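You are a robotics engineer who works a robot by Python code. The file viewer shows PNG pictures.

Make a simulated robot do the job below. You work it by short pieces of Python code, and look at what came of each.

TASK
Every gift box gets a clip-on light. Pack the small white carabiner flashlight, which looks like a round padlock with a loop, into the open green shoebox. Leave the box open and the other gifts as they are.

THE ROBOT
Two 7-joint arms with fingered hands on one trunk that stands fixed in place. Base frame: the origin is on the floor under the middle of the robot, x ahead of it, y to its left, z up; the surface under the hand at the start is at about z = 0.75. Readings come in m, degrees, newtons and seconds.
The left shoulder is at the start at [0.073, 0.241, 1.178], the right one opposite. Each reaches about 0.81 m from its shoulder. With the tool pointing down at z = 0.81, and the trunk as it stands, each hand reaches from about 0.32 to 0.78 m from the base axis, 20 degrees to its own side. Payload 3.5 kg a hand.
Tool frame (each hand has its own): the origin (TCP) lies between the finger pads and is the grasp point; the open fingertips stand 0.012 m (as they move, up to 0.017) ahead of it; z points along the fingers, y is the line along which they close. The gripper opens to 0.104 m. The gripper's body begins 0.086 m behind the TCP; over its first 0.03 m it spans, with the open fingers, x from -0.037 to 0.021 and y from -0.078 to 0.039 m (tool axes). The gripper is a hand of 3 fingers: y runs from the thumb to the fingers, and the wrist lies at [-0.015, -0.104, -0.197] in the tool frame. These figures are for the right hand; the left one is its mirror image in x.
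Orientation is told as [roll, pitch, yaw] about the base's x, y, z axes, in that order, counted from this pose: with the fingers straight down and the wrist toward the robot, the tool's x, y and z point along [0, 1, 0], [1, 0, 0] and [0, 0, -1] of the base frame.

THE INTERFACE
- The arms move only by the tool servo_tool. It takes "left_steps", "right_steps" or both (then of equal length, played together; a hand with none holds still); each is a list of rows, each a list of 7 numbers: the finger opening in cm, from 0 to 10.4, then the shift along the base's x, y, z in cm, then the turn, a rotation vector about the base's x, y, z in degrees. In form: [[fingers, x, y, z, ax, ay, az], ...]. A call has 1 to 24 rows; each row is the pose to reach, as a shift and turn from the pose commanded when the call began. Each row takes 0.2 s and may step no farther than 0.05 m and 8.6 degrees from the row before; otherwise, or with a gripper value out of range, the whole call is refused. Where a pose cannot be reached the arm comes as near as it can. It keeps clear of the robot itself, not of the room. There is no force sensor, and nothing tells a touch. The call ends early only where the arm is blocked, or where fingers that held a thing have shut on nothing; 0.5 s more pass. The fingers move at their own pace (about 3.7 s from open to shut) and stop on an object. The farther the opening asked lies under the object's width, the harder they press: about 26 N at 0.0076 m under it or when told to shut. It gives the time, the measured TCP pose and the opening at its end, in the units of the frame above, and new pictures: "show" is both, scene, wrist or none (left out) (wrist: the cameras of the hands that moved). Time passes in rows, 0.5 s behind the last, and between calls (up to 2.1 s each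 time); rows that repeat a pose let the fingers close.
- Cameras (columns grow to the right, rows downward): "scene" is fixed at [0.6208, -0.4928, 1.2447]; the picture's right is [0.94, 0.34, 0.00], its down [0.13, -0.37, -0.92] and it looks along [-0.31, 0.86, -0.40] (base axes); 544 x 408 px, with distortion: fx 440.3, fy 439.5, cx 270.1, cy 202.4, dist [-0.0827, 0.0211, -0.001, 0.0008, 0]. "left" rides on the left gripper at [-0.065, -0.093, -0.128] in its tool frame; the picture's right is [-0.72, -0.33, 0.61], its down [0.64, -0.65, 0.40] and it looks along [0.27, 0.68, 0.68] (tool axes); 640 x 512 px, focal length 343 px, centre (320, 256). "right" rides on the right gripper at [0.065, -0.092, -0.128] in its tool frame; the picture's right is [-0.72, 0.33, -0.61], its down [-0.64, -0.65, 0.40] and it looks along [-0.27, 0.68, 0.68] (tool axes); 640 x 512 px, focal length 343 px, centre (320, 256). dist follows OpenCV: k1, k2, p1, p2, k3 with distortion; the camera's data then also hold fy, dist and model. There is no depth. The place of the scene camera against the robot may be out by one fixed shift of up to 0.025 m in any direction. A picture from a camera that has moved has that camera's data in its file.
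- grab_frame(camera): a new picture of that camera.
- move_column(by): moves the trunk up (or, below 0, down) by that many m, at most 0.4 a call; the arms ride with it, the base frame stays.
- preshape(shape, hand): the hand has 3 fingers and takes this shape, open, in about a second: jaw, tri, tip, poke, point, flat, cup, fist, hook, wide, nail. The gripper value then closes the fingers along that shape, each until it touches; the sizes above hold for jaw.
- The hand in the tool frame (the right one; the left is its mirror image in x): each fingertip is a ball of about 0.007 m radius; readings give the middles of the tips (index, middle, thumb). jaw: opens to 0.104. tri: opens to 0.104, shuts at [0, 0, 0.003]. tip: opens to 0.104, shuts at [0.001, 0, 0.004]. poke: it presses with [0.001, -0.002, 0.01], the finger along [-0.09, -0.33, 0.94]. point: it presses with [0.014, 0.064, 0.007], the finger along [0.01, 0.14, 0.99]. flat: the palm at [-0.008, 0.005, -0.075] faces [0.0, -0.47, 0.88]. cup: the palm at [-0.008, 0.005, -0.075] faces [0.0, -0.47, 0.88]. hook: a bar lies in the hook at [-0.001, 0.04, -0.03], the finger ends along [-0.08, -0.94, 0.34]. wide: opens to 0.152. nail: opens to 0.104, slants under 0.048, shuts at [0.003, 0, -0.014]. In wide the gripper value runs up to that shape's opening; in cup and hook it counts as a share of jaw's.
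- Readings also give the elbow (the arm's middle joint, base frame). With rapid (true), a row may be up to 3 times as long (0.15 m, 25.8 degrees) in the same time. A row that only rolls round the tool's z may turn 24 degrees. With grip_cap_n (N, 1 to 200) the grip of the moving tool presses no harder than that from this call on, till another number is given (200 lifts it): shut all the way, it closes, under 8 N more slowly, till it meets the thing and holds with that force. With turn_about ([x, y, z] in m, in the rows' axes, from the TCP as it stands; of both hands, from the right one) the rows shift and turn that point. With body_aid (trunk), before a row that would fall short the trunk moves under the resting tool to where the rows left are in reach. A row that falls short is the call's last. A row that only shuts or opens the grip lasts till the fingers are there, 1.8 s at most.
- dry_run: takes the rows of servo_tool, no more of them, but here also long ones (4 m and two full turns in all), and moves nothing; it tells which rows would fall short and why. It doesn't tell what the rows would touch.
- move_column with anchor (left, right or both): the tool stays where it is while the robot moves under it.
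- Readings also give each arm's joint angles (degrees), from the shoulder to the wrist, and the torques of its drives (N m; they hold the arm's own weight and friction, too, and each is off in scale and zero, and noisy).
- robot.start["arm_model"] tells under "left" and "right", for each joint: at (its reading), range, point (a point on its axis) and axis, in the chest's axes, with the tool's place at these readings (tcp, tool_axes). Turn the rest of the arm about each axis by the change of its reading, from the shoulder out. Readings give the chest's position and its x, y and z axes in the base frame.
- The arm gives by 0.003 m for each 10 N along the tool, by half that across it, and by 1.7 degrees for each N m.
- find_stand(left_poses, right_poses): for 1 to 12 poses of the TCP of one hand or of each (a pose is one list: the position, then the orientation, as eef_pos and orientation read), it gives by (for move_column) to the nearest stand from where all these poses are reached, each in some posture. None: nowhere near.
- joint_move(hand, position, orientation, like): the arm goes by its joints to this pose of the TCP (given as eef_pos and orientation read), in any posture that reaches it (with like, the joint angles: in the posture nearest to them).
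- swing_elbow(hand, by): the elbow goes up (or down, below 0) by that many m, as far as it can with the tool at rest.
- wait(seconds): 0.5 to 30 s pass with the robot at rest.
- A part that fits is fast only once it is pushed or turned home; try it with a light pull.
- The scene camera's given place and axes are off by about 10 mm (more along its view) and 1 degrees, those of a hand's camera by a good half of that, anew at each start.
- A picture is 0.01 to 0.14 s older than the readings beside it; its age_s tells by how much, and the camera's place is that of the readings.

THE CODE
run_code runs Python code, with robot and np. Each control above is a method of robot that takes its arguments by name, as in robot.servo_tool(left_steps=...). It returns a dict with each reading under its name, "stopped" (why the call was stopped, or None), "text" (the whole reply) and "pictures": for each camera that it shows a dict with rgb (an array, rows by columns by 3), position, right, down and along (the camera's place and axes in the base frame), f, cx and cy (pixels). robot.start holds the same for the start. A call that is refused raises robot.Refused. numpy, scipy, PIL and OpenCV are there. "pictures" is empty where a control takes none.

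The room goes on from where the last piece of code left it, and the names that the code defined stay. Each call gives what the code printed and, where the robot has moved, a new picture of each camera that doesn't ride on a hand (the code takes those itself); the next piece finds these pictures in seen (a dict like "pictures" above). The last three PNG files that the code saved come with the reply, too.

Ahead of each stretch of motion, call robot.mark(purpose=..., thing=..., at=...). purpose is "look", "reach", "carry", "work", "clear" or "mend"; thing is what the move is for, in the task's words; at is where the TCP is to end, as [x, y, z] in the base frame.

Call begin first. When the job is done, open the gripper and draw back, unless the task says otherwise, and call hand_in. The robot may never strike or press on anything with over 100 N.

Request:
begin()

```text
The code runs in /workdir/runs/start0.
time: 0.0
left_eef_pos: [0.4214, 0.379, 1.1617]
left_orientation: [0.0, 0.0, 0.0]
left_width: 0.1036
left_shape: jaw
left_fingertips: [[-0.0066, 0.058, 0.0035], [0.0113, 0.0592, 0.0044], [0.0, -0.0597, 0.0016]]
left_joint angles: [67.5, 65.6, -8.6, 119.9, 76.7, -113.7, 33.7]
left_joint torques: [7.7, 5.34, 4.26, -0.65, -0.24, 0.44, 0.1]
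left_elbow: [0.1981, 0.5127, 1.1373]
right_eef_pos: [0.5847, -0.0667, 1.1522]
right_orientation: [0.1, 0.0, 0.0]
right_width: 0.1036
right_shape: jaw
right_fingertips: [[0.0056, 0.0585, 0.0029], [-0.0107, 0.058, 0.0032], [0.0005, -0.0588, 0.0024]]
right_joint angles: [109.2, 18.5, -72.3, 84.1, -115.8, 95.4, -119.6]
right_joint torques: [14.91, 0.19, 5.03, -0.27, -0.54, -0.32, -0.05]
right_elbow: [0.3613, -0.3109, 1.239]
trunk travel left (down, up): [-0.275, 0.479]
chest position: [0.0533, 0.0, 1.1818]
chest axes: [[0.989, 0.0, -0.1481], [0.0, 1.0, 0.0], [0.1481, 0.0, 0.989]]
at 0 s; pictures: scene
```

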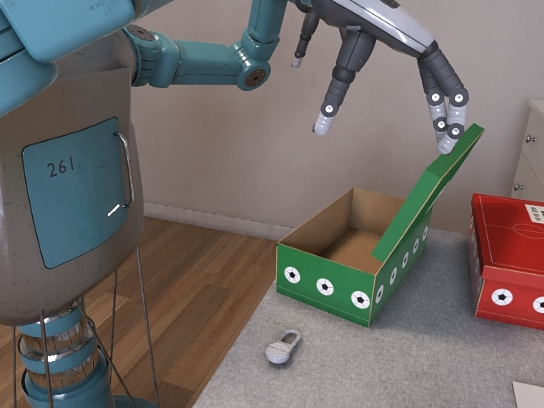

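```python
from PIL import Image
import cv2, json
def save(p,name,scale=1,crop=None):
    im=Image.fromarray(np.asarray(p['rgb']).astype(np.uint8))
    if crop: im=im.crop(crop)
    if scale!=1: im=im.resize((int(im.width*scale),int(im.height*scale)),Image.BICUBIC)
    im.save(name)
P0={}
for c in ['scene','left','right']:
    r=robot.grab_frame(camera=c)
    p=r['pictures'][c]; P0[c]=p
    print(c,{k:v for k,v in p.items() if k!='rgb'})
    save(p,c+'0.png',2 if c=='scene' else 1.5)
print(robot.start.keys())
print(robot.start['arm_model'])
```

```text
scene {'position': array([ 0.6208, -0.4928,  1.2447]), 'right': array([0.9406, 0.3394, 0.    ]), 'down': array([ 0.1347, -0.3733, -0.9179]), 'along': array([-0.3115,  0.8634, -0.3969]), 'f': 440.3, 'cx': 270.1, 'cy': 202.4, 'fy': 439.5, 'dist': array([-0.0827,  0.0211, -0.001 ,  0.0008,  0.    ]), 'model': 'radial', 'age_s': 0.108}
left {'position': array([0.3299, 0.3142, 1.29  ]), 'right': array([-0.3259, -0.7205, -0.6122]), 'down': array([-0.6533,  0.6396, -0.4051]), 'along': array([ 0.6834,  0.2679, -0.6791]), 'f': 343.3, 'cx': 320.0, 'cy': 256.0, 'age_s': 0.092}
right {'position': array([ 4.9270e-01, -1.0000e-03,  1.2785e+00]), 'right': array([ 0.3273, -0.7205,  0.6114]), 'down': array([-0.6528, -0.6402, -0.4049]), 'along': array([ 0.6832, -0.2666, -0.6799]), 'f': 343.3, 'cx': 320.0, 'cy': 256.0, 'age_s': 0.099}
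dict_keys(['stopped', 'text', 'time', 'left_eef_pos', 'left_orientation', 'left_width', 'left_shape', 'left_fingertips', 'left_joint angles', 'left_joint torques', 'left_elbow', 'right_eef_pos', 'right_orientation', 'right_width', 'right_shape', 'right_fingertips', 'right_joint angles', 'right_joint torques', 'right_elbow', 'trunk travel left (down, up)', 'chest position', 'chest axes', 'pictures', 'arm_model'])
{'left': {'at': [67.5, 65.58, -8.62, 119.89, 76.69, -113.71, 33.67], 'range': [[-66.0, 170.0], [-23.0, 147.0], [-147.0, 147.0], [2.0, 144.0], [-164.0, 164.0], [-115.0, 115.0], [-172.0, 172.0]], 'point': [[0.02, 0.1735, 0.0], [0.02, 0.2405, 0.0], [0.0546, 0.3229, -0.0143], [0.1497, 0.5134, -0.023], [0.1884, 0.4899, 0.059], [0.2352, 0.3939, 0.2152], [0.2744, 0.3938, 0.1767]], 'axis': [[0.0, -1.0, 0.0], [0.3826, 0.0, 0.9239], [-0.3819, -0.9106, 0.1582], [0.7744, -0.4087, -0.483], [-0.247, 0.5075, -0.8255], [-0.3887, -0.8322, -0.3954], [-0.7134, 0.0002, 0.7008]], 'slides': [False, False, False, False, False, False, False], 'tcp': [0.3677, 0.3787, 0.0356], 'tool_axes': [[0.0002, 1.0, -0.0001], [0.989, -0.0002, 0.148], [0.148, -0.0001, -0.989]]}, 'right': {'at': [109.16, 18.51, -72.25, 84.12, -115.77, 95.44, -119.56], 'range': [[-66.0, 170.0], [-23.0, 147.0], [-147.0, 147.0], [2.0, 144.0], [-164.0, 164.0], [-115.0, 115.0], [-172.0, 172.0]], 'point': [[0.02, -0.1735, 0.0], [0.02, -0.2405, 0.0], [0.1011, -0.2692, 0.0282], [0.2955, -0.3103, 0.105], [0.3452, -0.2449, 0.1499], [0.3975, -0.081, 0.2288], [0.4367, -0.081, 0.1903]], 'axis': [[0.0, -1.0, 0.0], [0.3281, 0.0, -0.9446], [0.8958, -0.3174, 0.3112], [-0.4039, -0.2891, 0.8679], [0.2764, 0.8658, 0.417], [-0.6096, 0.4934, -0.6204], [0.7134, 0.0003, -0.7008]], 'slides': [False, False, False, False, False, False, False], 'tcp':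 [0.53, -0.0658, 0.0492], 'tool_axes': [[-0.0002, 1.0, 0.0002], [0.989, 0.0002, 0.148], [0.148, 0.0003, -0.989]]}}
at 0 s; pictures: scene0.png, left0.png, right0.png
```

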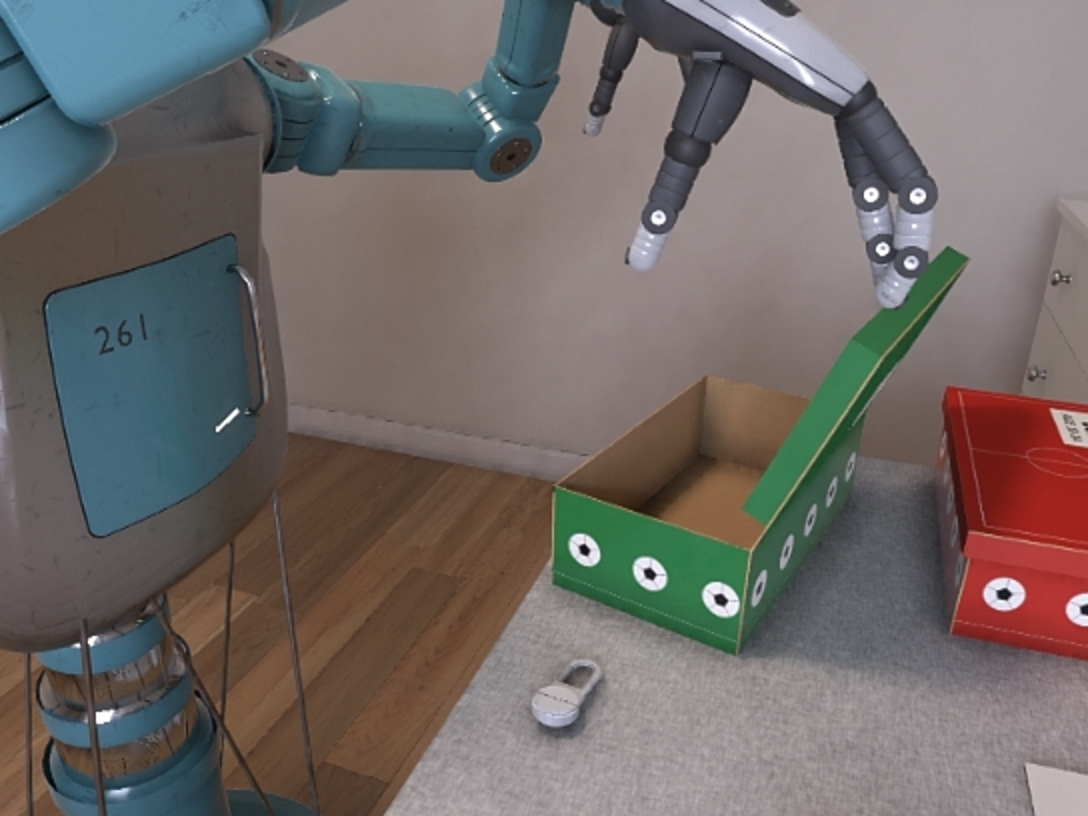

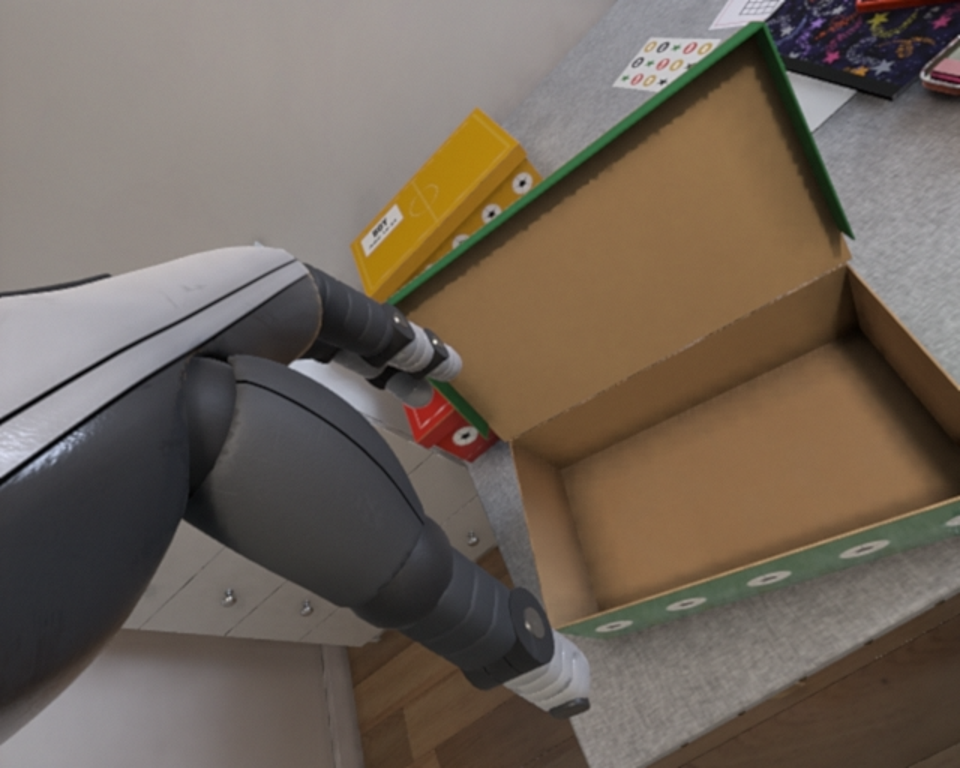

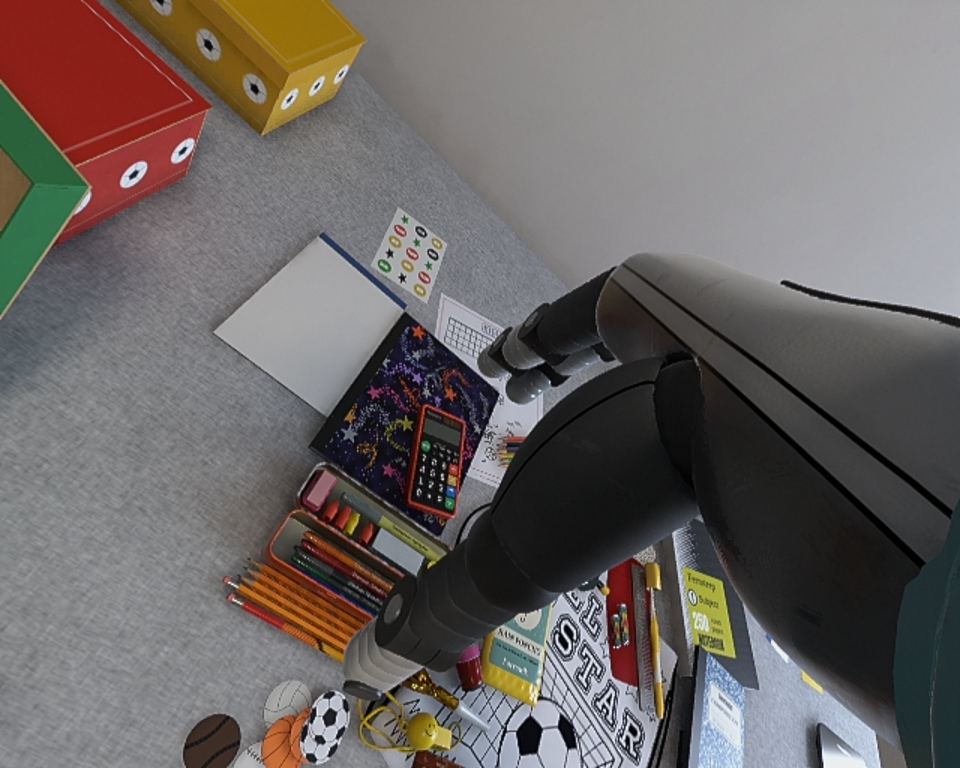

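```python
def ray(p,u,v):
    if 'dist' in p:
        K=np.array([[p['f'],0,p['cx']],[0,p.get('fy',p['f']),p['cy']],[0,0,1]])
        x,y=cv2.undistortPoints(np.array([[[u,v]]],float),K,np.array(p['dist']))[0,0]
    else:
        x=(u-p['cx'])/p['f']; y=(v-p['cy'])/p['f']
    d=np.array(p['along'])+x*np.array(p['right'])+y*np.array(p['down'])
    return np.array(p['position']),d/np.linalg.norm(d)
def onz(p,u,v,z):
    o,d=ray(p,u,v); return o+d*(z-o[2])/d[2]
def proj(p,X):
    d=np.array(X)-p['position']; z=d@p['along']; x=d@p['right']/z; y=d@p['down']/z
    if 'dist' in p:
        k1,k2,p1,p2,k3=p['dist']; r2=x*x+y*y; s=1+k1*r2+k2*r2*r2
        x,y=x*s+2*p1*x*y+p2*(r2+2*x*x), y*s+p1*(r2+2*y*y)+2*p2*x*y
    return np.array([p['cx']+p['f']*x,p['cy']+p.get('fy',p['f'])*y])
def tri(obs):
    A=np.zeros((3,3));b=np.zeros(3);rs=[]
    for p,u,v in obs:
        o,d=ray(p,u,v);M=np.eye(3)-np.outer(d,d);A+=M;b+=M@o;rs.append((o,M))
    X=np.linalg.solve(A,b)
    return X,[round(float(np.linalg.norm(M@(X-o))),4) for o,M in rs]
np.set_printoptions(precision=4,suppress=True)
S,L,R=P0['scene'],P0['left'],P0['right']
print('rim far-right(hinge,-y)',tri([(S,751/2,550/2),(L,848/1.5,263/1.5)]))
print('rim near-left',tri([(S,707/2,377/2),(L,553/1.5,630/1.5)]))
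print('lid top -y',tri([(S,882/2,356/2),(L,765/1.5,25/1.5),(R,90/1.5,187/1.5)]))
print('paper corner',tri([(S,1025/2,765/2),(R,215/1.5,332/1.5)]))
for n,uv in dict(body=(556,705),loop=(590,665),b1=(553,583),b2=(738,654),edge1=(390,812),edge2=(548,566)).items():
    print(n,onz(S,uv[0]/2,uv[1]/2,0.75),onz(S,uv[0]/2,uv[1]/2,0.765))
for n,uv in dict(r1=(556,486),r2=(751,550),r3=(707,377)).items():
    print(n,onz(S,uv[0]/2,uv[1]/2,0.85),onz(S,uv[0]/2,uv[1]/2,0.86))
# hand check
Rr=np.array([[0,1,0],[1,0,0],[0,0,-1]]).T
for t in robot.start['right_fingertips']:
    print(proj(S,np.array(robot.start['right_eef_pos'])+Rr@np.array(t))*2)
print(proj(S,np.array(robot.start['left_eef_pos'])+Rr@np.array(robot.start['left_fingertips'][2]))*2)
save(S,'z.png',12,(250,315,320,375))
save(S,'z2.png',5,(280,40,480,170))
```

```text
rim far-right(hinge,-y) (array([0.5815, 0.1431, 0.8526]), [0.0064, 0.0064])
rim near-left (array([0.4756, 0.5296, 0.8469]), [0.0045, 0.0045])
lid top -y (array([0.6533, 0.1209, 1.0407]), [0.0048, 0.0017, 0.0045])
paper corner (array([0.8116, 0.0919, 0.7382]), [0.0088, 0.0088])
body [0.4489 0.0206 0.75  ] [0.4541 0.005  0.765 ]
loop [0.4602 0.0759 0.75  ] [0.4651 0.0587 0.765 ]
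b1 [0.3917 0.1787 0.75  ] [0.3986 0.1583 0.765 ]
b2 [0.5763 0.1318 0.75  ] [0.5777 0.1128 0.765 ]
edge1 [ 0.3758 -0.1195  0.75  ] [ 0.3832 -0.1308  0.765 ]
edge2 [0.3774 0.2047 0.75  ] [0.3848 0.1835 0.765 ]
r1 [0.3896 0.1913 0.85  ] [0.3955 0.1739 0.86  ]
r2 [0.576  0.1413 0.85  ] [0.5771 0.1252 0.86  ]
r3 [0.4736 0.5155 0.85  ] [0.4774 0.49   0.86  ]
[900.5341 253.2267]
[900.0232 261.8098]
[652.0684 234.0219]
[592.8468 120.4193]
at 0 s; pictures: z.png, z2.png
```

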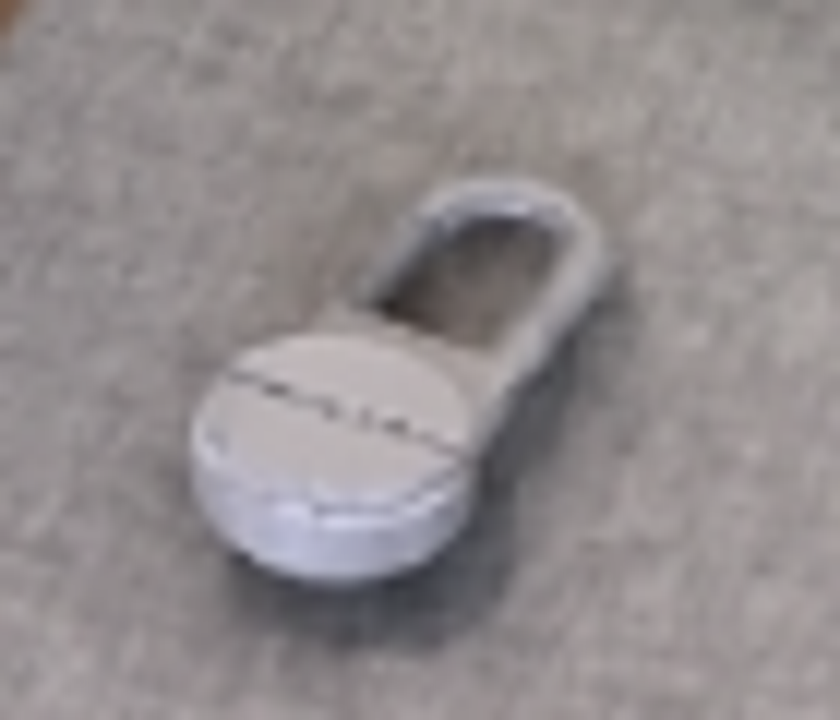

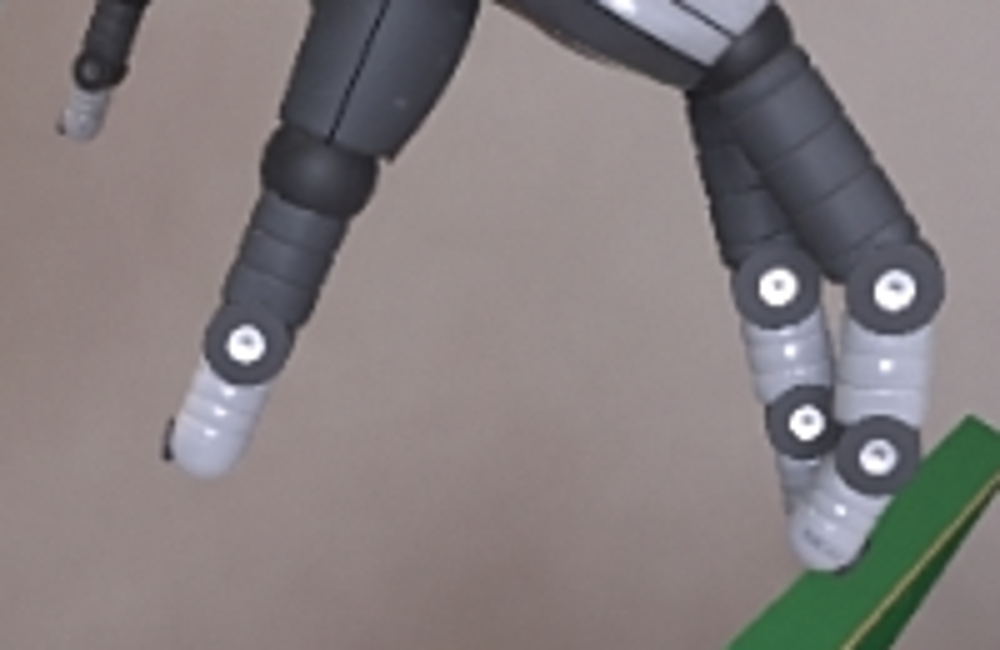

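```python
from scipy.spatial.transform import Rotation as Rot
def zs(u,v): return (250+u/12-0.5,315+v/12-0.5)
for n,uv,z in [('topc',(335,422),0.765),('topL',(192,422),0.765),('topR',(476,430),0.765),('topN',(335,513),0.765),('topF',(335,332),0.765),('botN',(335,584),0.75),('loop',(520,195),0.758),('legL',(372,290),0.758),('legR',(525,345),0.758)]:
    print(n,onz(S,*zs(*uv),z))
def smooth(n):
    t=np.arange(1,n+1)/n
    return t*t*(3-2*t)
cur=np.array(robot.start['left_eef_pos'])
tgt=np.array([0.452,0.018,0.86])
rows=[]
for s in smooth(16):
    d=(tgt-cur)*np.array([s,s,s**1.25])*100
    rows.append([10.4+(6.2-10.4)*s,*d,0,0,-12*s])
print(np.max(np.linalg.norm(np.diff(np.array(rows)[:,1:4],axis=0),axis=1)))
print(robot.dry_run(left_steps=rows)['text'])
def rel(p,yaw): return [6,*((np.array(p)-cur)*100),0,0,yaw]
print(robot.dry_run(left_steps=[rel(tgt,-12),rel([0.452,0.018,0.765],-12),rel([0.46,0.05,0.92],-12),rel([0.52,0.32,0.92],-14),rel([0.525,0.33,0.77],-14),rel([0.5,0.33,0.98],-14)])['text'])
```

```text
topc [0.4512 0.0107 0.765 ]
topL [0.4338 0.0044 0.765 ]
topR [0.4688 0.0154 0.765 ]
topN [ 0.4566 -0.0051  0.765 ]
topF [0.4456 0.0269 0.765 ]
botN [ 0.4557 -0.0021  0.75  ]
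loop [0.4581 0.0698 0.758 ]
legL [0.445  0.0442 0.758 ]
legR [0.4678 0.0407 0.758 ]
4.534107200085902
every row is in reach
left fingertips at the last pose, as now bent (base frame): [[0.508, 0.0, 0.857], [0.513, 0.016, 0.856], [0.395, 0.03, 0.858]]
every row is in reach
left fingertips at the last pose, as now bent (base frame): [[0.556, 0.31, 0.977], [0.561, 0.326, 0.976], [0.444, 0.344, 0.978]]
at 0 s; pictures: scene
```

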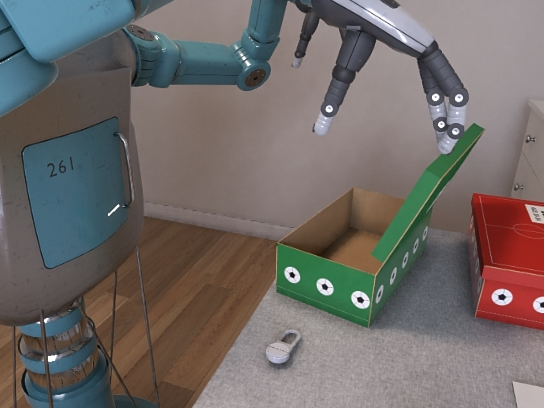

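```python
robot.mark(purpose="reach",thing="white carabiner flashlight",at=tgt.tolist())
r1=robot.servo_tool(left_steps=rows,show="both")
print(r1['text'])
L1=robot.grab_frame(camera='left')['pictures']['left']; S1=robot.grab_frame(camera='scene')['pictures']['scene']
print({k:v for k,v in L1.items() if k!='rgb'})
save(L1,'l1.png',2); save(S1,'s1.png',2)
```

```text
time: 3.6
left_eef_pos: [0.4531, 0.0174, 0.8604]
left_orientation: [0.2, 0.2, -11.9]
left_width: 0.0624
left_shape: jaw
left_fingertips: [[-0.006, 0.0372, 0.0039], [0.0109, 0.0375, 0.0045], [0.0004, -0.0392, 0.003]]
left_joint angles: [59.6, 21.0, -73.5, 115.3, 22.0, -91.9, 67.3]
left_joint torques: [10.54, 0.07, 5.22, 3.07, -0.54, 0.19, 0.12]
left_elbow: [0.3037, 0.3223, 1.0016]
right_eef_pos: [0.5847, -0.0669, 1.1522]
right_orientation: [0.1, 0.0, 0.0]
right_width: 0.1036
right_shape: jaw
right_fingertips: [[0.0056, 0.0585, 0.0029], [-0.0107, 0.058, 0.0032], [0.0005, -0.0588, 0.0024]]
right_joint angles: [109.2, 18.5, -72.2, 84.1, -115.7, 95.5, -119.6]
right_joint torques: [14.37, 0.26, 4.63, -0.5, -0.54, -0.37, 0.01]
right_elbow: [0.3613, -0.3109, 1.239]
left joints allow a turn about the tool's z of: [220.0, -100.0]
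trunk travel left (down, up): [-0.275, 0.479]
chest position: [0.0534, -0.0002, 1.1815]
chest axes: [[0.9889, 0.0, -0.1484], [0.0, 1.0, 0.0002], [0.1484, -0.0002, 0.9889]]
{'position': array([ 0.3511, -0.0276,  0.9868]), 'right': array([-0.4684, -0.6344, -0.6148]), 'down': array([-0.5066,  0.7631, -0.4015]), 'along': array([ 0.7239,  0.1234, -0.6788]), 'f': 343.3, 'cx': 320.0, 'cy': 256.0, 'age_s': 0.087}
at 4 s; pictures: scene, l1.png, s1.png
```

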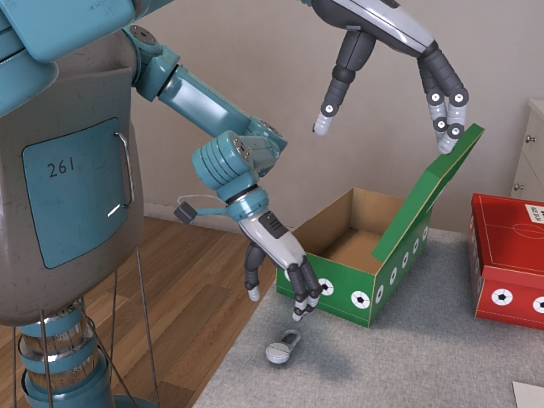

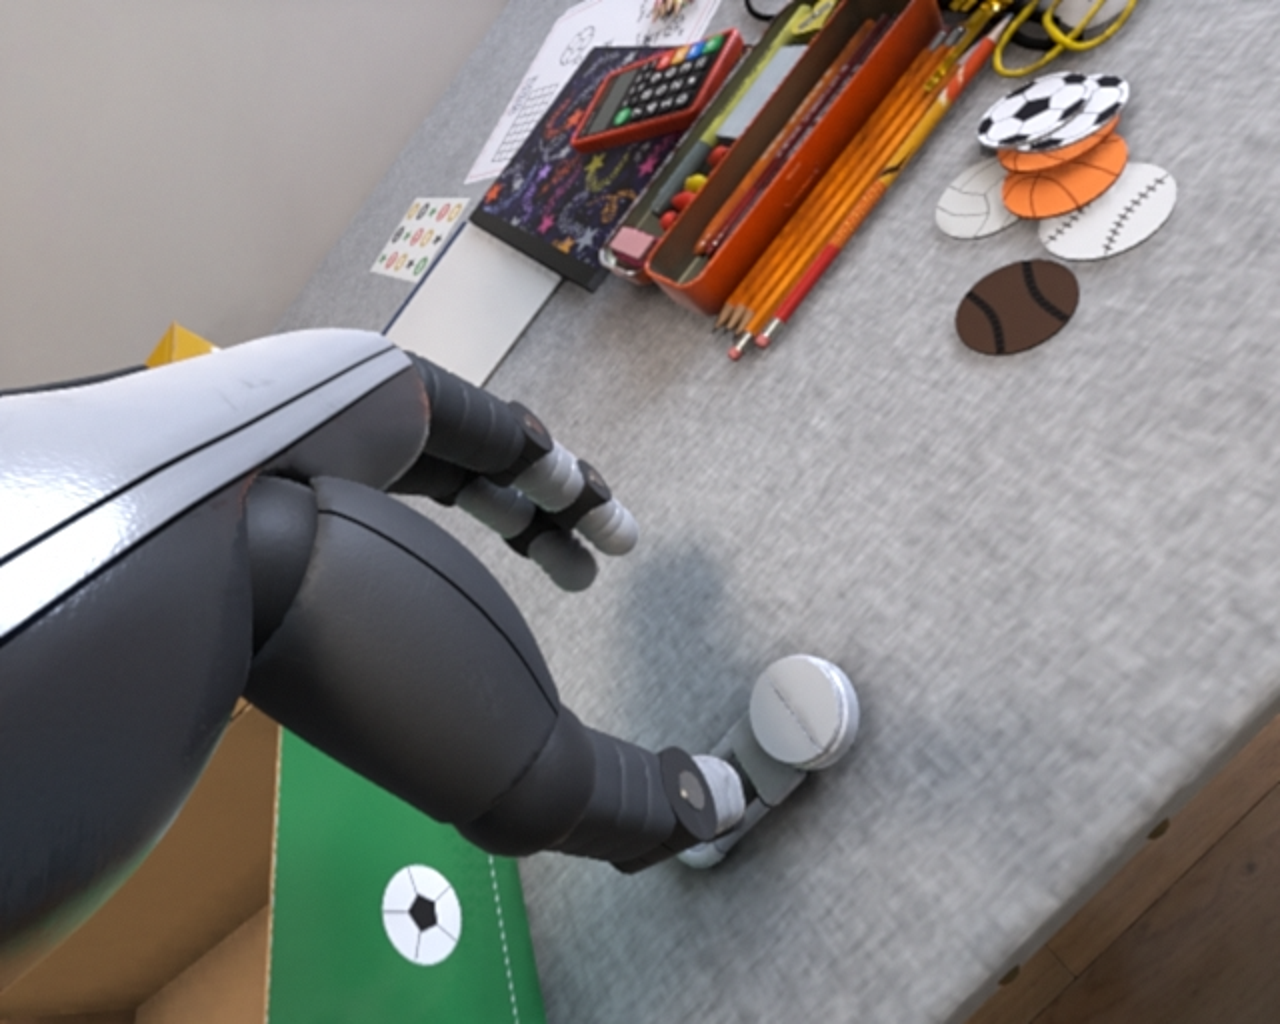

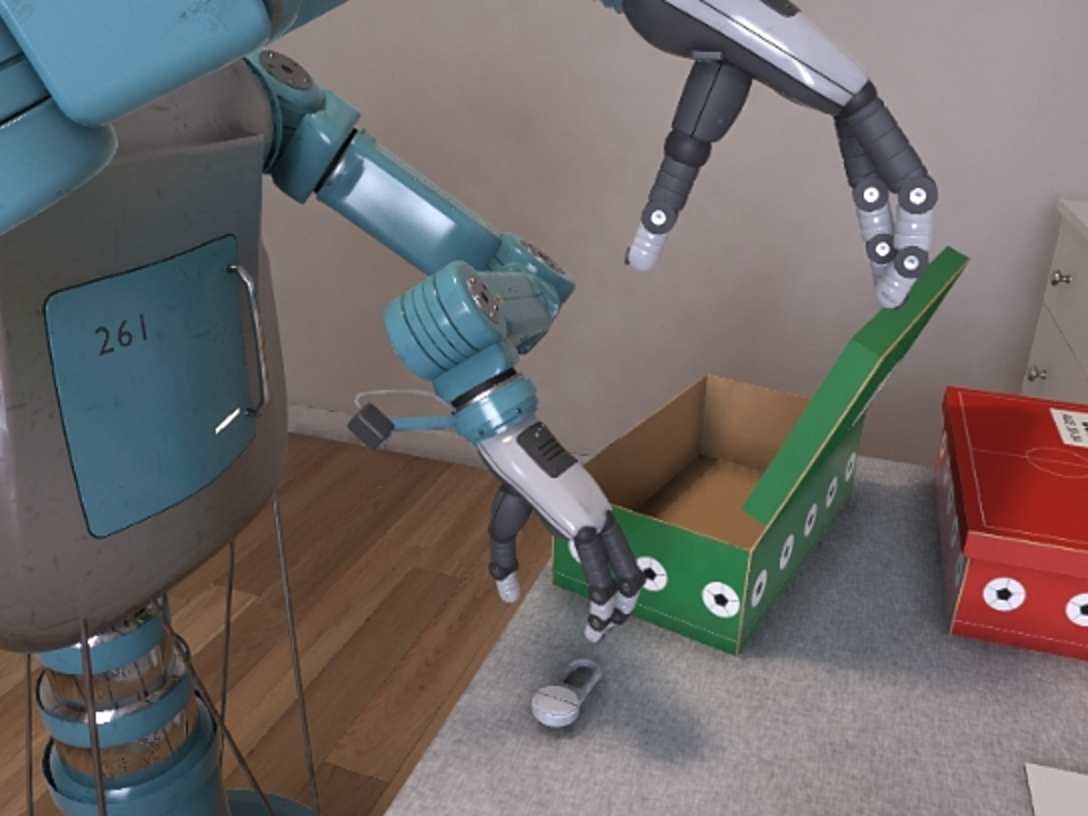

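```python
B=np.array([[0,1,0],[1,0,0],[0,0,-1.]]).T
def Rtool(o): return Rot.from_euler('xyz',o,degrees=True).as_matrix()@B
def tips(r,h): return [np.array(r[h+'_eef_pos'])+Rtool(r[h+'_orientation'])@np.array(t) for t in r[h+'_fingertips']]
from PIL import ImageDraw
def zoom(p,crop,sc,balls=(),pts=()):
    im=Image.fromarray(np.asarray(p['rgb']).astype(np.uint8)).crop(crop); im=im.resize((im.width*sc,im.height*sc),Image.BICUBIC)
    d=ImageDraw.Draw(im)
    for X in balls:
        u=(proj(p,X)+0.5-np.array(crop[:2]))*sc; rad=0.007*p['f']/((X-p['position'])@p['along'])*sc
        d.ellipse([u[0]-rad,u[1]-rad,u[0]+rad,u[1]+rad],outline='red')
    for X in pts:
        u=(proj(p,X)+0.5-np.array(crop[:2]))*sc
        d.ellipse([u[0]-1.5,u[1]-1.5,u[0]+1.5,u[1]+1.5],fill='red')
    return im
zoom(L1,(240,220,450,450),5,tips(r1,'left')).save('a.png')
zoom(S1,(230,260,380,380),8,tips(r1,'left')).save('b.png')
print(tri([(S,*zs(335,422)),(L1,796/2-.5,711/2-.5)]))
print(onz(L1,796/2-.5,711/2-.5,0.765))
print('football',tri([(R,212/1.5,742/1.5),(L1,1017/2,307/2)]))
print('sticker1',tri([(R,398/1.5,207/1.5),(L1,371/2,271/2)]))
print('sticker2',tri([(R,447/1.5,243/1.5),(L1,413/2,197/2),(L,647/1.5,37/1.5)]))
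print('notebook',tri([(R,309/1.5,446/1.5),(L1,592/2,291/2),(L,891/1.5,99/1.5)]))
print('ball',tri([(S,720/2,598/2),(L1,422/2,914/2)]))
```

```text
(array([0.4556, 0.0142, 0.7688]), [0.0067, 0.0067])
[0.4633 0.02   0.765 ]
football (array([ 0.5159, -0.144 ,  0.7487]), [0.0037, 0.0037])
sticker1 (array([1.1928, 0.054 , 0.7564]), [0.0008, 0.0008])
sticker2 (array([ 1.2243, -0.0388,  0.7555]), [0.0051, 0.0031, 0.0046])
notebook (array([ 0.7736, -0.0613,  0.7541]), [0.0021, 0.002, 0.0017])
ball (array([0.5467, 0.2331, 0.7379]), [0.0046, 0.0046])
at 4 s; pictures: a.png, b.png
```

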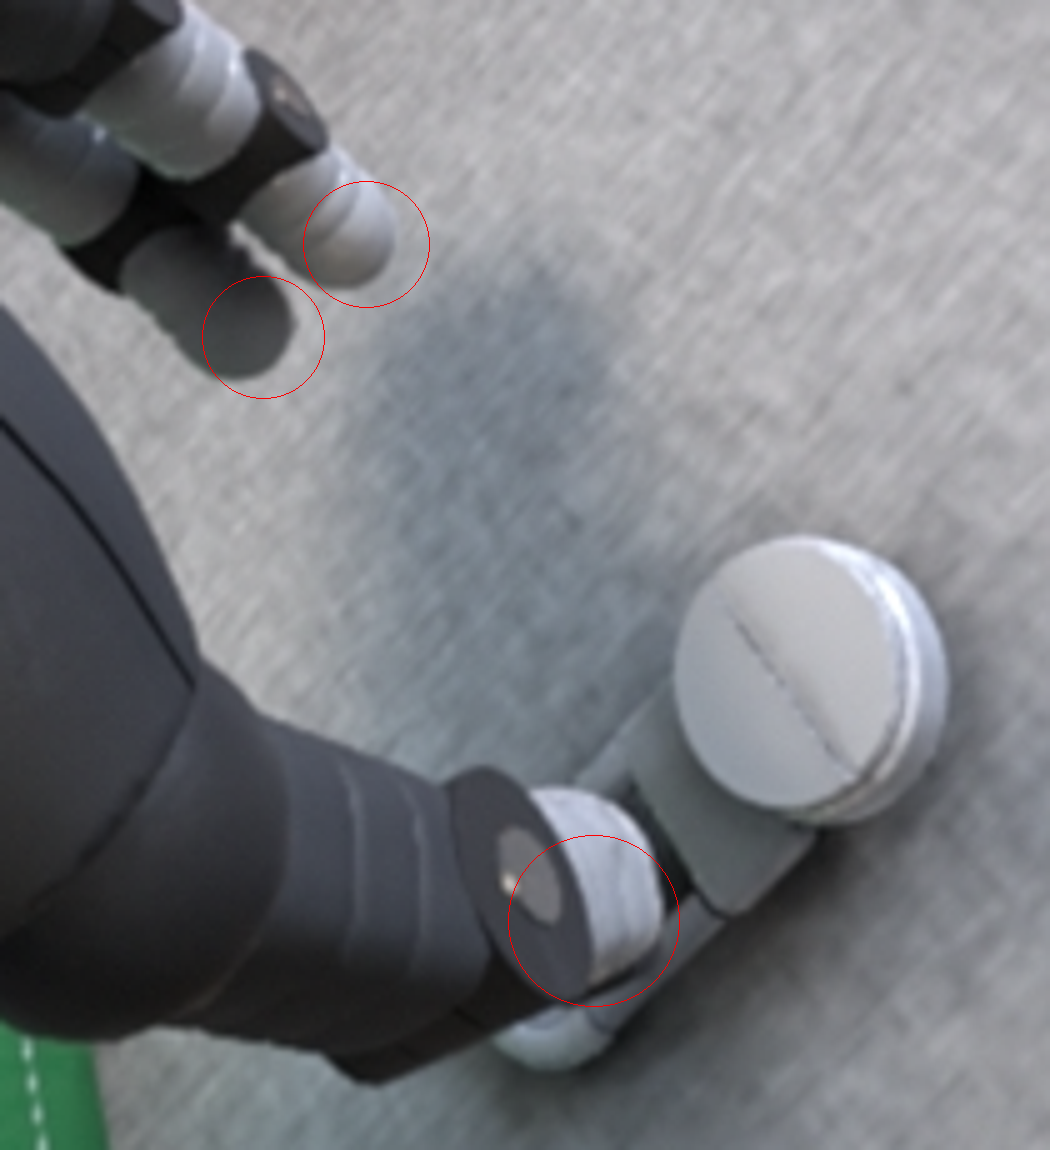

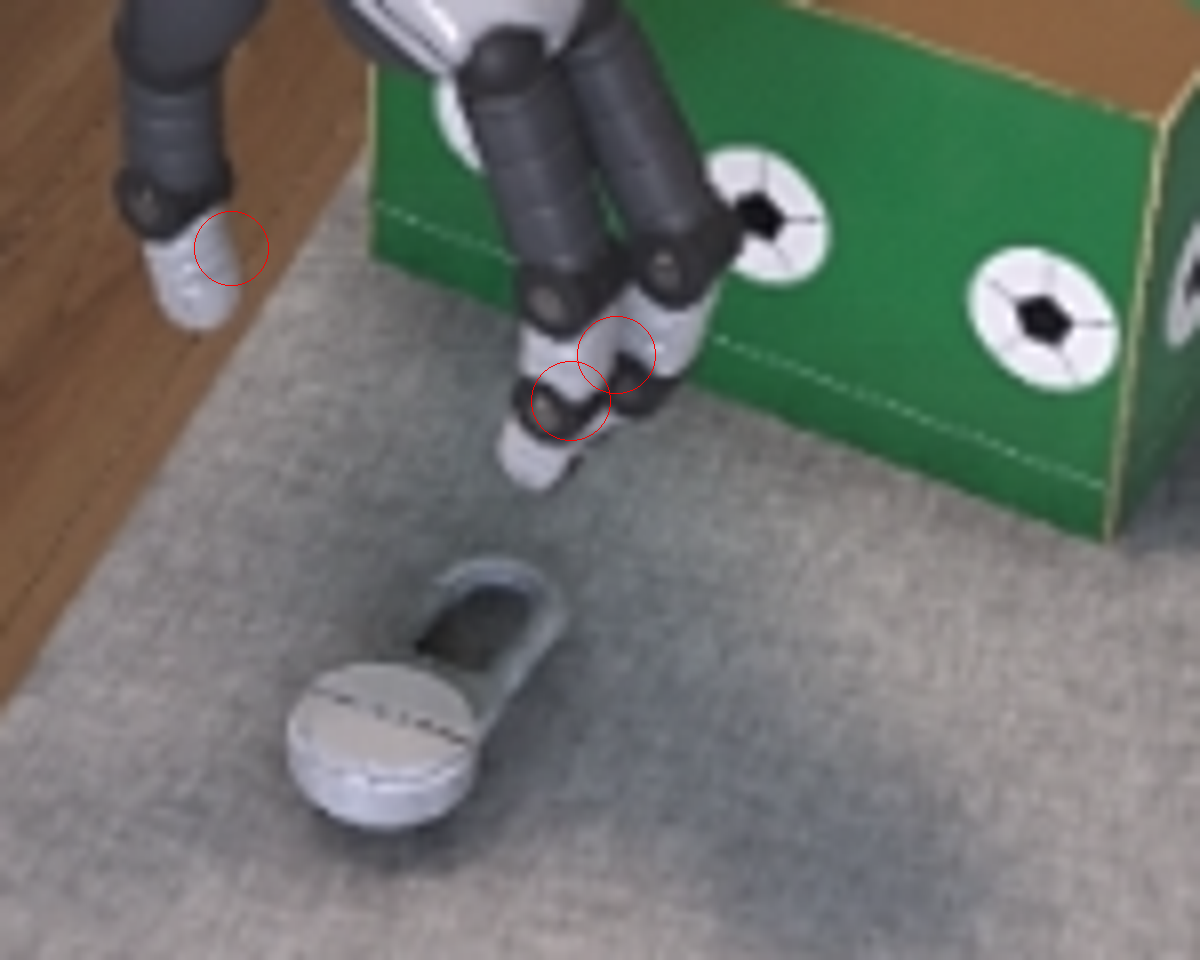

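```python
pics=dict(S=S,S1=S1,L=L,R=R,L1=L1)
def c(u,v,s): return [u/s-.5,v/s-.5]
F={
'hinge':{'S':c(751,550,2),'L':c(848,263,1.5)},
'rimNL':{'S':c(707,377,2),'L':c(553,630,1.5)},
'lidtop':{'S':c(882,356,2),'L':c(765,25,1.5),'R':c(90,187,1.5)},
'paper':{'S':c(1025,765,2),'R':c(215,332,1.5)},
'football':{'R':c(212,742,1.5),'L1':c(1017,307,2)},
'st1':{'R':c(398,207,1.5),'L1':c(371,271,2),'L':c(613,86,1.5)},
'st2':{'R':c(447,243,1.5),'L1':c(413,197,2),'L':c(647,37,1.5)},
'st3':{'R':c(426,303,1.5),'L1':c(470,198,2)},
'nb':{'R':c(309,446,1.5),'L1':c(592,291,2),'L':c(891,99,1.5)},
'flap':{'S':c(743,508,2),'L':c(855,238,1.5)},
'eraser':{'R':c(226,580,1.5),'L1':c(735,353,2)},
'ball':{'S':c(650,573,2),'L1':c(422,914,2)},
'top':{'S':list(zs(335,422)),'L1':[240+790/5-.5,220+672/5-.5]},
'yel':{'R':c(366,41,1.5),'L1':c(175,321,2),'L':c(478,108,1.5)},
}
for k,v in F.items(): print(k,tri([(pics[n],*uv) for n,uv in v.items()]))
print(tri([(S,*c(584,549,2)),(L1,*c(422,914,2))]))
def sheet(F):
    items=[(k,n,uv) for k,v in F.items() for n,uv in v.items()]
    W=7;sz=168
    out=Image.new('RGB',(W*sz,((len(items)+W-1)//W)*sz))
    for i,(k,n,uv) in enumerate(items):
        M=np.array([[1/7,0,uv[0]-83.5/7],[0,1/7,uv[1]-83.5/7]])
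        im=Image.fromarray(cv2.warpAffine(np.asarray(pics[n]['rgb']).astype(np.uint8),M,(sz,sz),flags=cv2.INTER_CUBIC|cv2.WARP_INVERSE_MAP))
        d=ImageDraw.Draw(im); d.ellipse([82,82,86,86],fill='magenta'); d.text((2,2),k+' '+n,fill='cyan'); d.rectangle([0,0,sz-1,sz-1],outline='black')
        out.paste(im,((i%W)*sz,(i//W)*sz))
    return out
sheet(F).save('sheet.png')
o=Image.new('RGB',(1200,1120))
o.paste(zoom(L,(250,210,400,490),4,tips(robot.start,'left')),(0,0))
o.paste(zoom(R,(220,210,370,490),4,tips(robot.start,'right')),(600,0)); o.save('t.png')
```

```text
hinge (array([0.5812, 0.1432, 0.8537]), [0.007, 0.007])
rimNL (array([0.475 , 0.5286, 0.8489]), [0.0052, 0.0052])
lidtop (array([0.6529, 0.1212, 1.0415]), [0.0051, 0.0018, 0.0044])
paper (array([0.8112, 0.0929, 0.7385]), [0.0092, 0.0092])
football (array([ 0.5159, -0.1433,  0.7498]), [0.0041, 0.0041])
st1 (array([1.1993, 0.0561, 0.7546]), [0.0026, 0.0029, 0.0021])
st2 (array([ 1.2229, -0.0379,  0.7574]), [0.0057, 0.0038, 0.0052])
st3 (array([ 1.0672, -0.071 ,  0.7587]), [0.0025, 0.0025])
nb (array([ 0.7734, -0.0607,  0.7554]), [0.0028, 0.0027, 0.0022])
flap (array([0.5712, 0.1409, 0.8929]), [0.007, 0.007])
eraser (array([ 0.6183, -0.0737,  0.7567]), [0.0024, 0.0024])
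ball (array([0.4911, 0.1574, 0.8062]), [0.0064, 0.0064])
top (array([0.4559, 0.0136, 0.7694]), [0.0067, 0.0067])
yel (array([1.2899, 0.2446, 0.8656]), [0.003, 0.0033, 0.0029])
(array([0.4476, 0.0989, 0.8588]), [0.0078, 0.0078])
at 4 s; pictures: sheet.png, t.png
```

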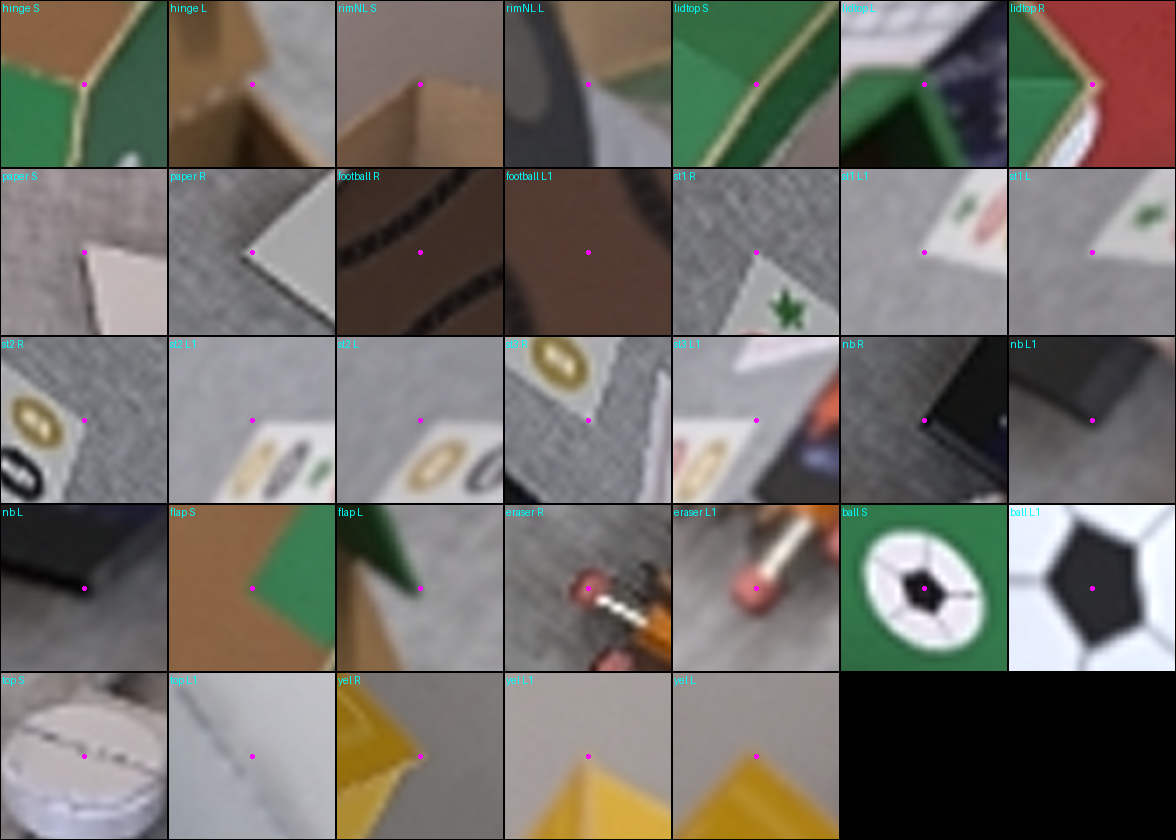

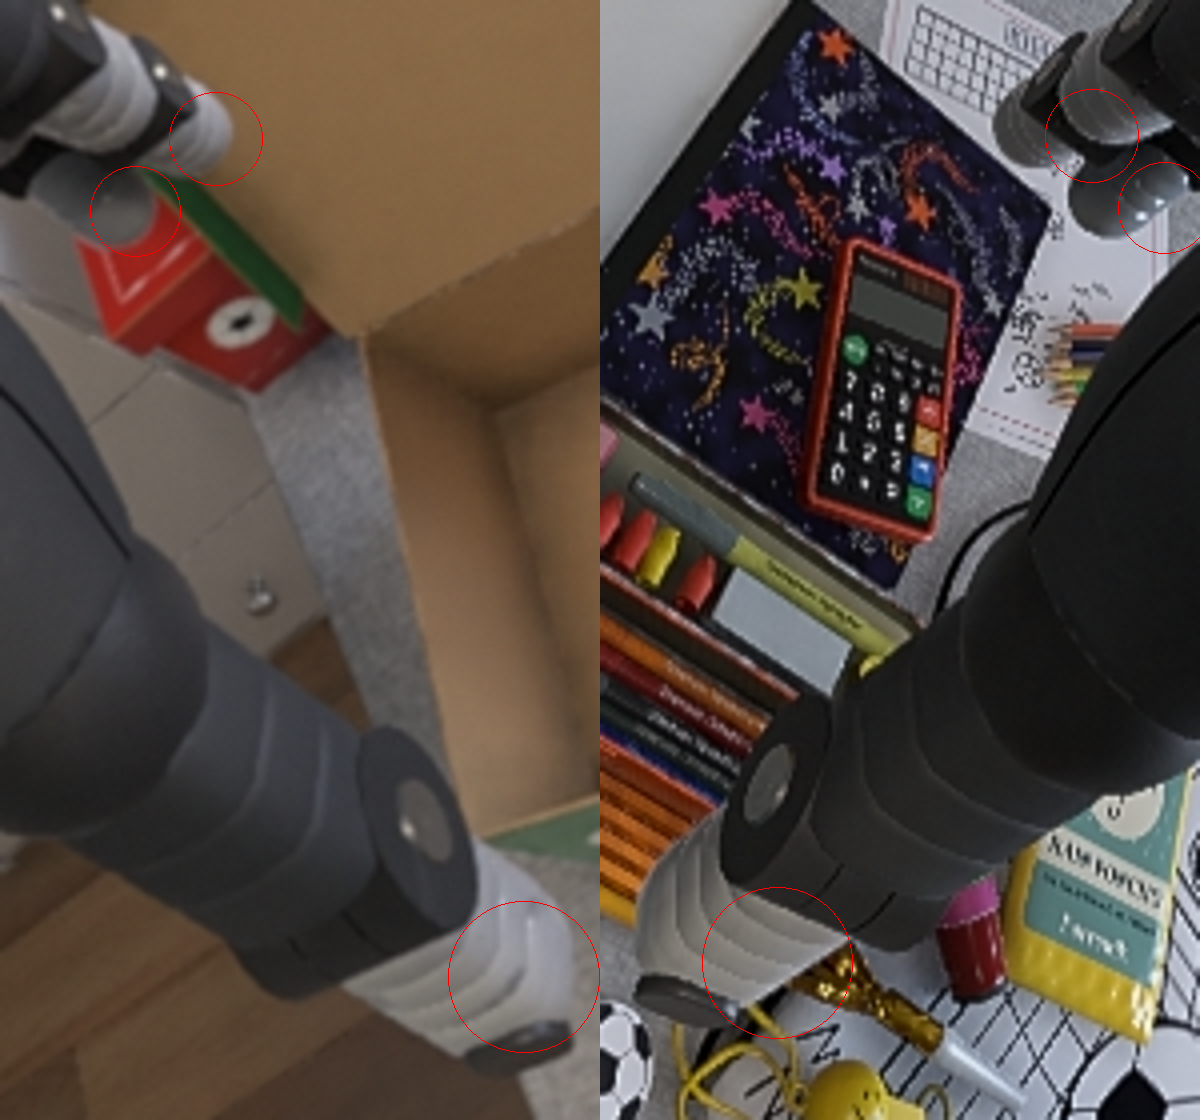

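```python
from scipy.optimize import least_squares
def cz(u,v,crop,s): return [crop[0]+u/s-.5,crop[1]+v/s-.5]
F['paper']['S'][1]-=1; F['paper']['R'][0]-=.7; F['st2']['L1'][0]+=1; F['st2']['L'][1]+=.3
F['yel']['L1'][1]+=.7; F['yel']['L'][1]-=1; F['yel']['R'][0]+=.5; F['ball']['S'][0]+=.4; F['ball']['S'][1]+=.4; F['ball']['L1'][0]+=.9; F['ball']['L1'][1]-=.8
F['rimNL']['S'][1]-=1; F['nb']['L1'][1]+=1; F['nb']['L'][1]+=1; F['nb']['R'][0]-=.7;F['nb']['R'][1]+=.5; F['lidtop']['L'][1]-=2
tl0=tips(robot.start,'left'); tr0=tips(robot.start,'right'); tl1=tips(r1,'left')
K=[('S',tr0[2],cz(210,445,(280,40),5),1.5),('S',tr0[1],cz(827,537,(280,40),5),1.5),('S',tl0[2],cz(82,123,(280,40),5),1),
('S',tl1[2],cz(200,293,(230,260),8),.7),('S',tl1[0],cz(536,453,(230,260),8),.7),
('L1',tl1[0],cz(338,230,(240,220),5),1.5),('L1',tl1[1],cz(237,322,(240,220),5),1.5),('L1',tl1[2],cz(583,905,(240,220),5),4),
('L',tl0[0],cz(190,132,(250,210),4),2),('L',tl0[1],cz(115,205,(250,210),4),2),('L',tl0[2],cz(505,982,(250,210),4),4),
('R',tr0[0],cz(436,125,(220,210),4),2),('R',tr0[1],cz(511,196,(220,210),4),2),('R',tr0[2],cz(107,945,(220,210),4),4)]
camof=dict(S='s',S1='s',L='l',L1='l',R='r')
def corr(p,x):
    A=np.array([p['right'],p['down'],p['along']]).T
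    A2=A@Rot.from_rotvec(x[3:]).as_matrix()
    q=dict(p); q['position']=np.array(p['position'])+A@x[:3]; q['right'],q['down'],q['along']=A2.T
    return q
flat=['football','st1','st2','st3']
def BA():
    names=list(F)
    X0=np.concatenate([np.zeros(18),[0.75]]+[tri([(pics[n],*uv) for n,uv in F[k].items()])[0] for k in names])
    def res(x):
        cs=dict(s=x[:6],l=x[6:12],r=x[12:18]); Q={n:corr(pics[n],cs[camof[n]]) for n in pics}
        e=[x[:3]/0.015,x[3:6]/np.radians(1),x[6:9]/0.005,x[9:12]/np.radians(.6),x[12:15]/0.005,x[15:18]/np.radians(.6)]
        for n,X,uv,s in K: e.append((proj(Q[n],X)-uv)/s)
        for i,k in enumerate(names):
            X=x[19+3*i:22+3*i]
            for n,uv in F[k].items(): e.append((proj(Q[n],X)-uv)/1.0)
            if k in flat: e.append([(X[2]-x[18]-0.0005)/0.0005])
        return np.concatenate(e)
    o=least_squares(res,X0,loss='soft_l1',x_scale=0.01)
    x=o.x; sd=np.sqrt(np.diag(np.linalg.inv(o.jac.T@o.jac)))
    print('rms',np.sqrt(np.mean(o.fun**2)),'max',np.abs(o.fun).max())
    for i,n in enumerate('slr'): print(n,x[6*i:6*i+3],np.degrees(x[6*i+3:6*i+6]))
    print('table',x[18],sd[18])
    pts={k:x[19+3*i:22+3*i] for i,k in enumerate(names)}
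    for i,k in enumerate(names): print(k,pts[k],sd[19+3*i:22+3*i])
    return dict(s=x[:6],l=x[6:12],r=x[12:18]),pts,x[18]
cs,pts,zt=BA()
Sc=corr(S,cs['s']); L1c=corr(L1,cs['l']); Lc=corr(L,cs['l'])
ztop=pts['top'][2]
e=np.array([onz(L1c,*cz(u,v,(240,220),5),ztop) for u,v in [(675,680),(700,585),(790,537),(870,580),(902,680),(865,772),(790,808),(710,770)]])
print(e, np.linalg.norm(e[:,:2]-pts['top'][:2],axis=1))
print('near top',onz(Sc,*zs(335,513),ztop),'near bottom',onz(Sc,*zs(335,584),zt))
print('loop',onz(Sc,*zs(520,185),zt+.01),onz(L1c,*cz(535,1065,(240,220),5),zt+.009))
print('box bottom',onz(Sc,*c(553,583,2),zt),onz(Sc,*c(738,654,2),zt),onz(L1c,*c(517,860,2),zt),onz(L1c,*c(545,1020,2),zt))
zr=pts['hinge'][2]
print('rim',onz(Sc,*c(556,486,2),zr),onz(Lc,*c(510,441,1.5),zr),onz(L1c,*c(280,730,2),zr),onz(L1c,*c(267,1020,2),zr))
```

```text
rms 0.7124532604730228 max 4.730382578891351
s [ 0.0065 -0.0156 -0.001 ] [-0.5561 -0.1667 -0.556 ]
l [ 0.0013  0.0006 -0.    ] [-0.1163  0.4555 -0.1003]
r [ 0.0076  0.001  -0.005 ] [-0.2281 -0.1771 -0.4562]
table 0.7472035400173518 0.0027573808175581404
hinge [0.5796 0.1448 0.8616] [0.0015 0.0017 0.0018]
rimNL [0.4728 0.5219 0.8588] [0.0022 0.0028 0.004 ]
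lidtop [0.6527 0.1198 1.0475] [0.0016 0.0021 0.0028]
paper [0.807  0.088  0.7558] [0.0025 0.0028 0.0037]
football [ 0.5128 -0.1493  0.7477] [0.0021 0.0016 0.0028]
st1 [1.2011 0.0525 0.7477] [0.0055 0.0037 0.0028]
st2 [ 1.2296 -0.0435  0.7477] [0.0067 0.004  0.0028]
st3 [ 1.079  -0.0758  0.7477] [0.0056 0.0031 0.0028]
nb [ 0.7711 -0.0647  0.7507] [0.003  0.0019 0.0027]
flap [0.5696 0.1429 0.9007] [0.0015 0.0017 0.0017]
eraser [ 0.616  -0.0782  0.7539] [0.0027 0.0014 0.0031]
ball [0.4938 0.1637 0.8042] [0.0017 0.0027 0.0023]
top [0.4566 0.0161 0.7725] [0.0012 0.001  0.0021]
yel [1.2929 0.2427 0.8587] [0.0071 0.0045 0.0036]
[[ 0.4682  0.029   0.7725]
 [ 0.4751  0.0175  0.7725]
 [ 0.4698  0.0035  0.7725]
 [ 0.457  -0.0001  0.7725]
 [ 0.4448  0.006   0.7725]
 [ 0.4403  0.0175  0.7725]
 [ 0.4442  0.028   0.7725]
 [ 0.4556  0.0332  0.7725]] [0.0174 0.0186 0.0182 0.0162 0.0155 0.0163 0.0171 0.0171]
near top [0.462  0.0003 0.7725] near bottom [0.4579 0.0131 0.7472]
loop [0.46   0.0863 0.7572] [0.4532 0.0853 0.7562]
box bottom [0.3905 0.1967 0.7472] [0.5796 0.1527 0.7472] [0.5182 0.1623 0.7472] [0.4593 0.1776 0.7472]
rim [0.3944 0.1895 0.8616] [0.6589 0.4772 0.8616] [0.5543 0.1479 0.8616] [0.4652 0.169  0.8616]
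at 4 s; pictures: none, as the robot has not moved
```

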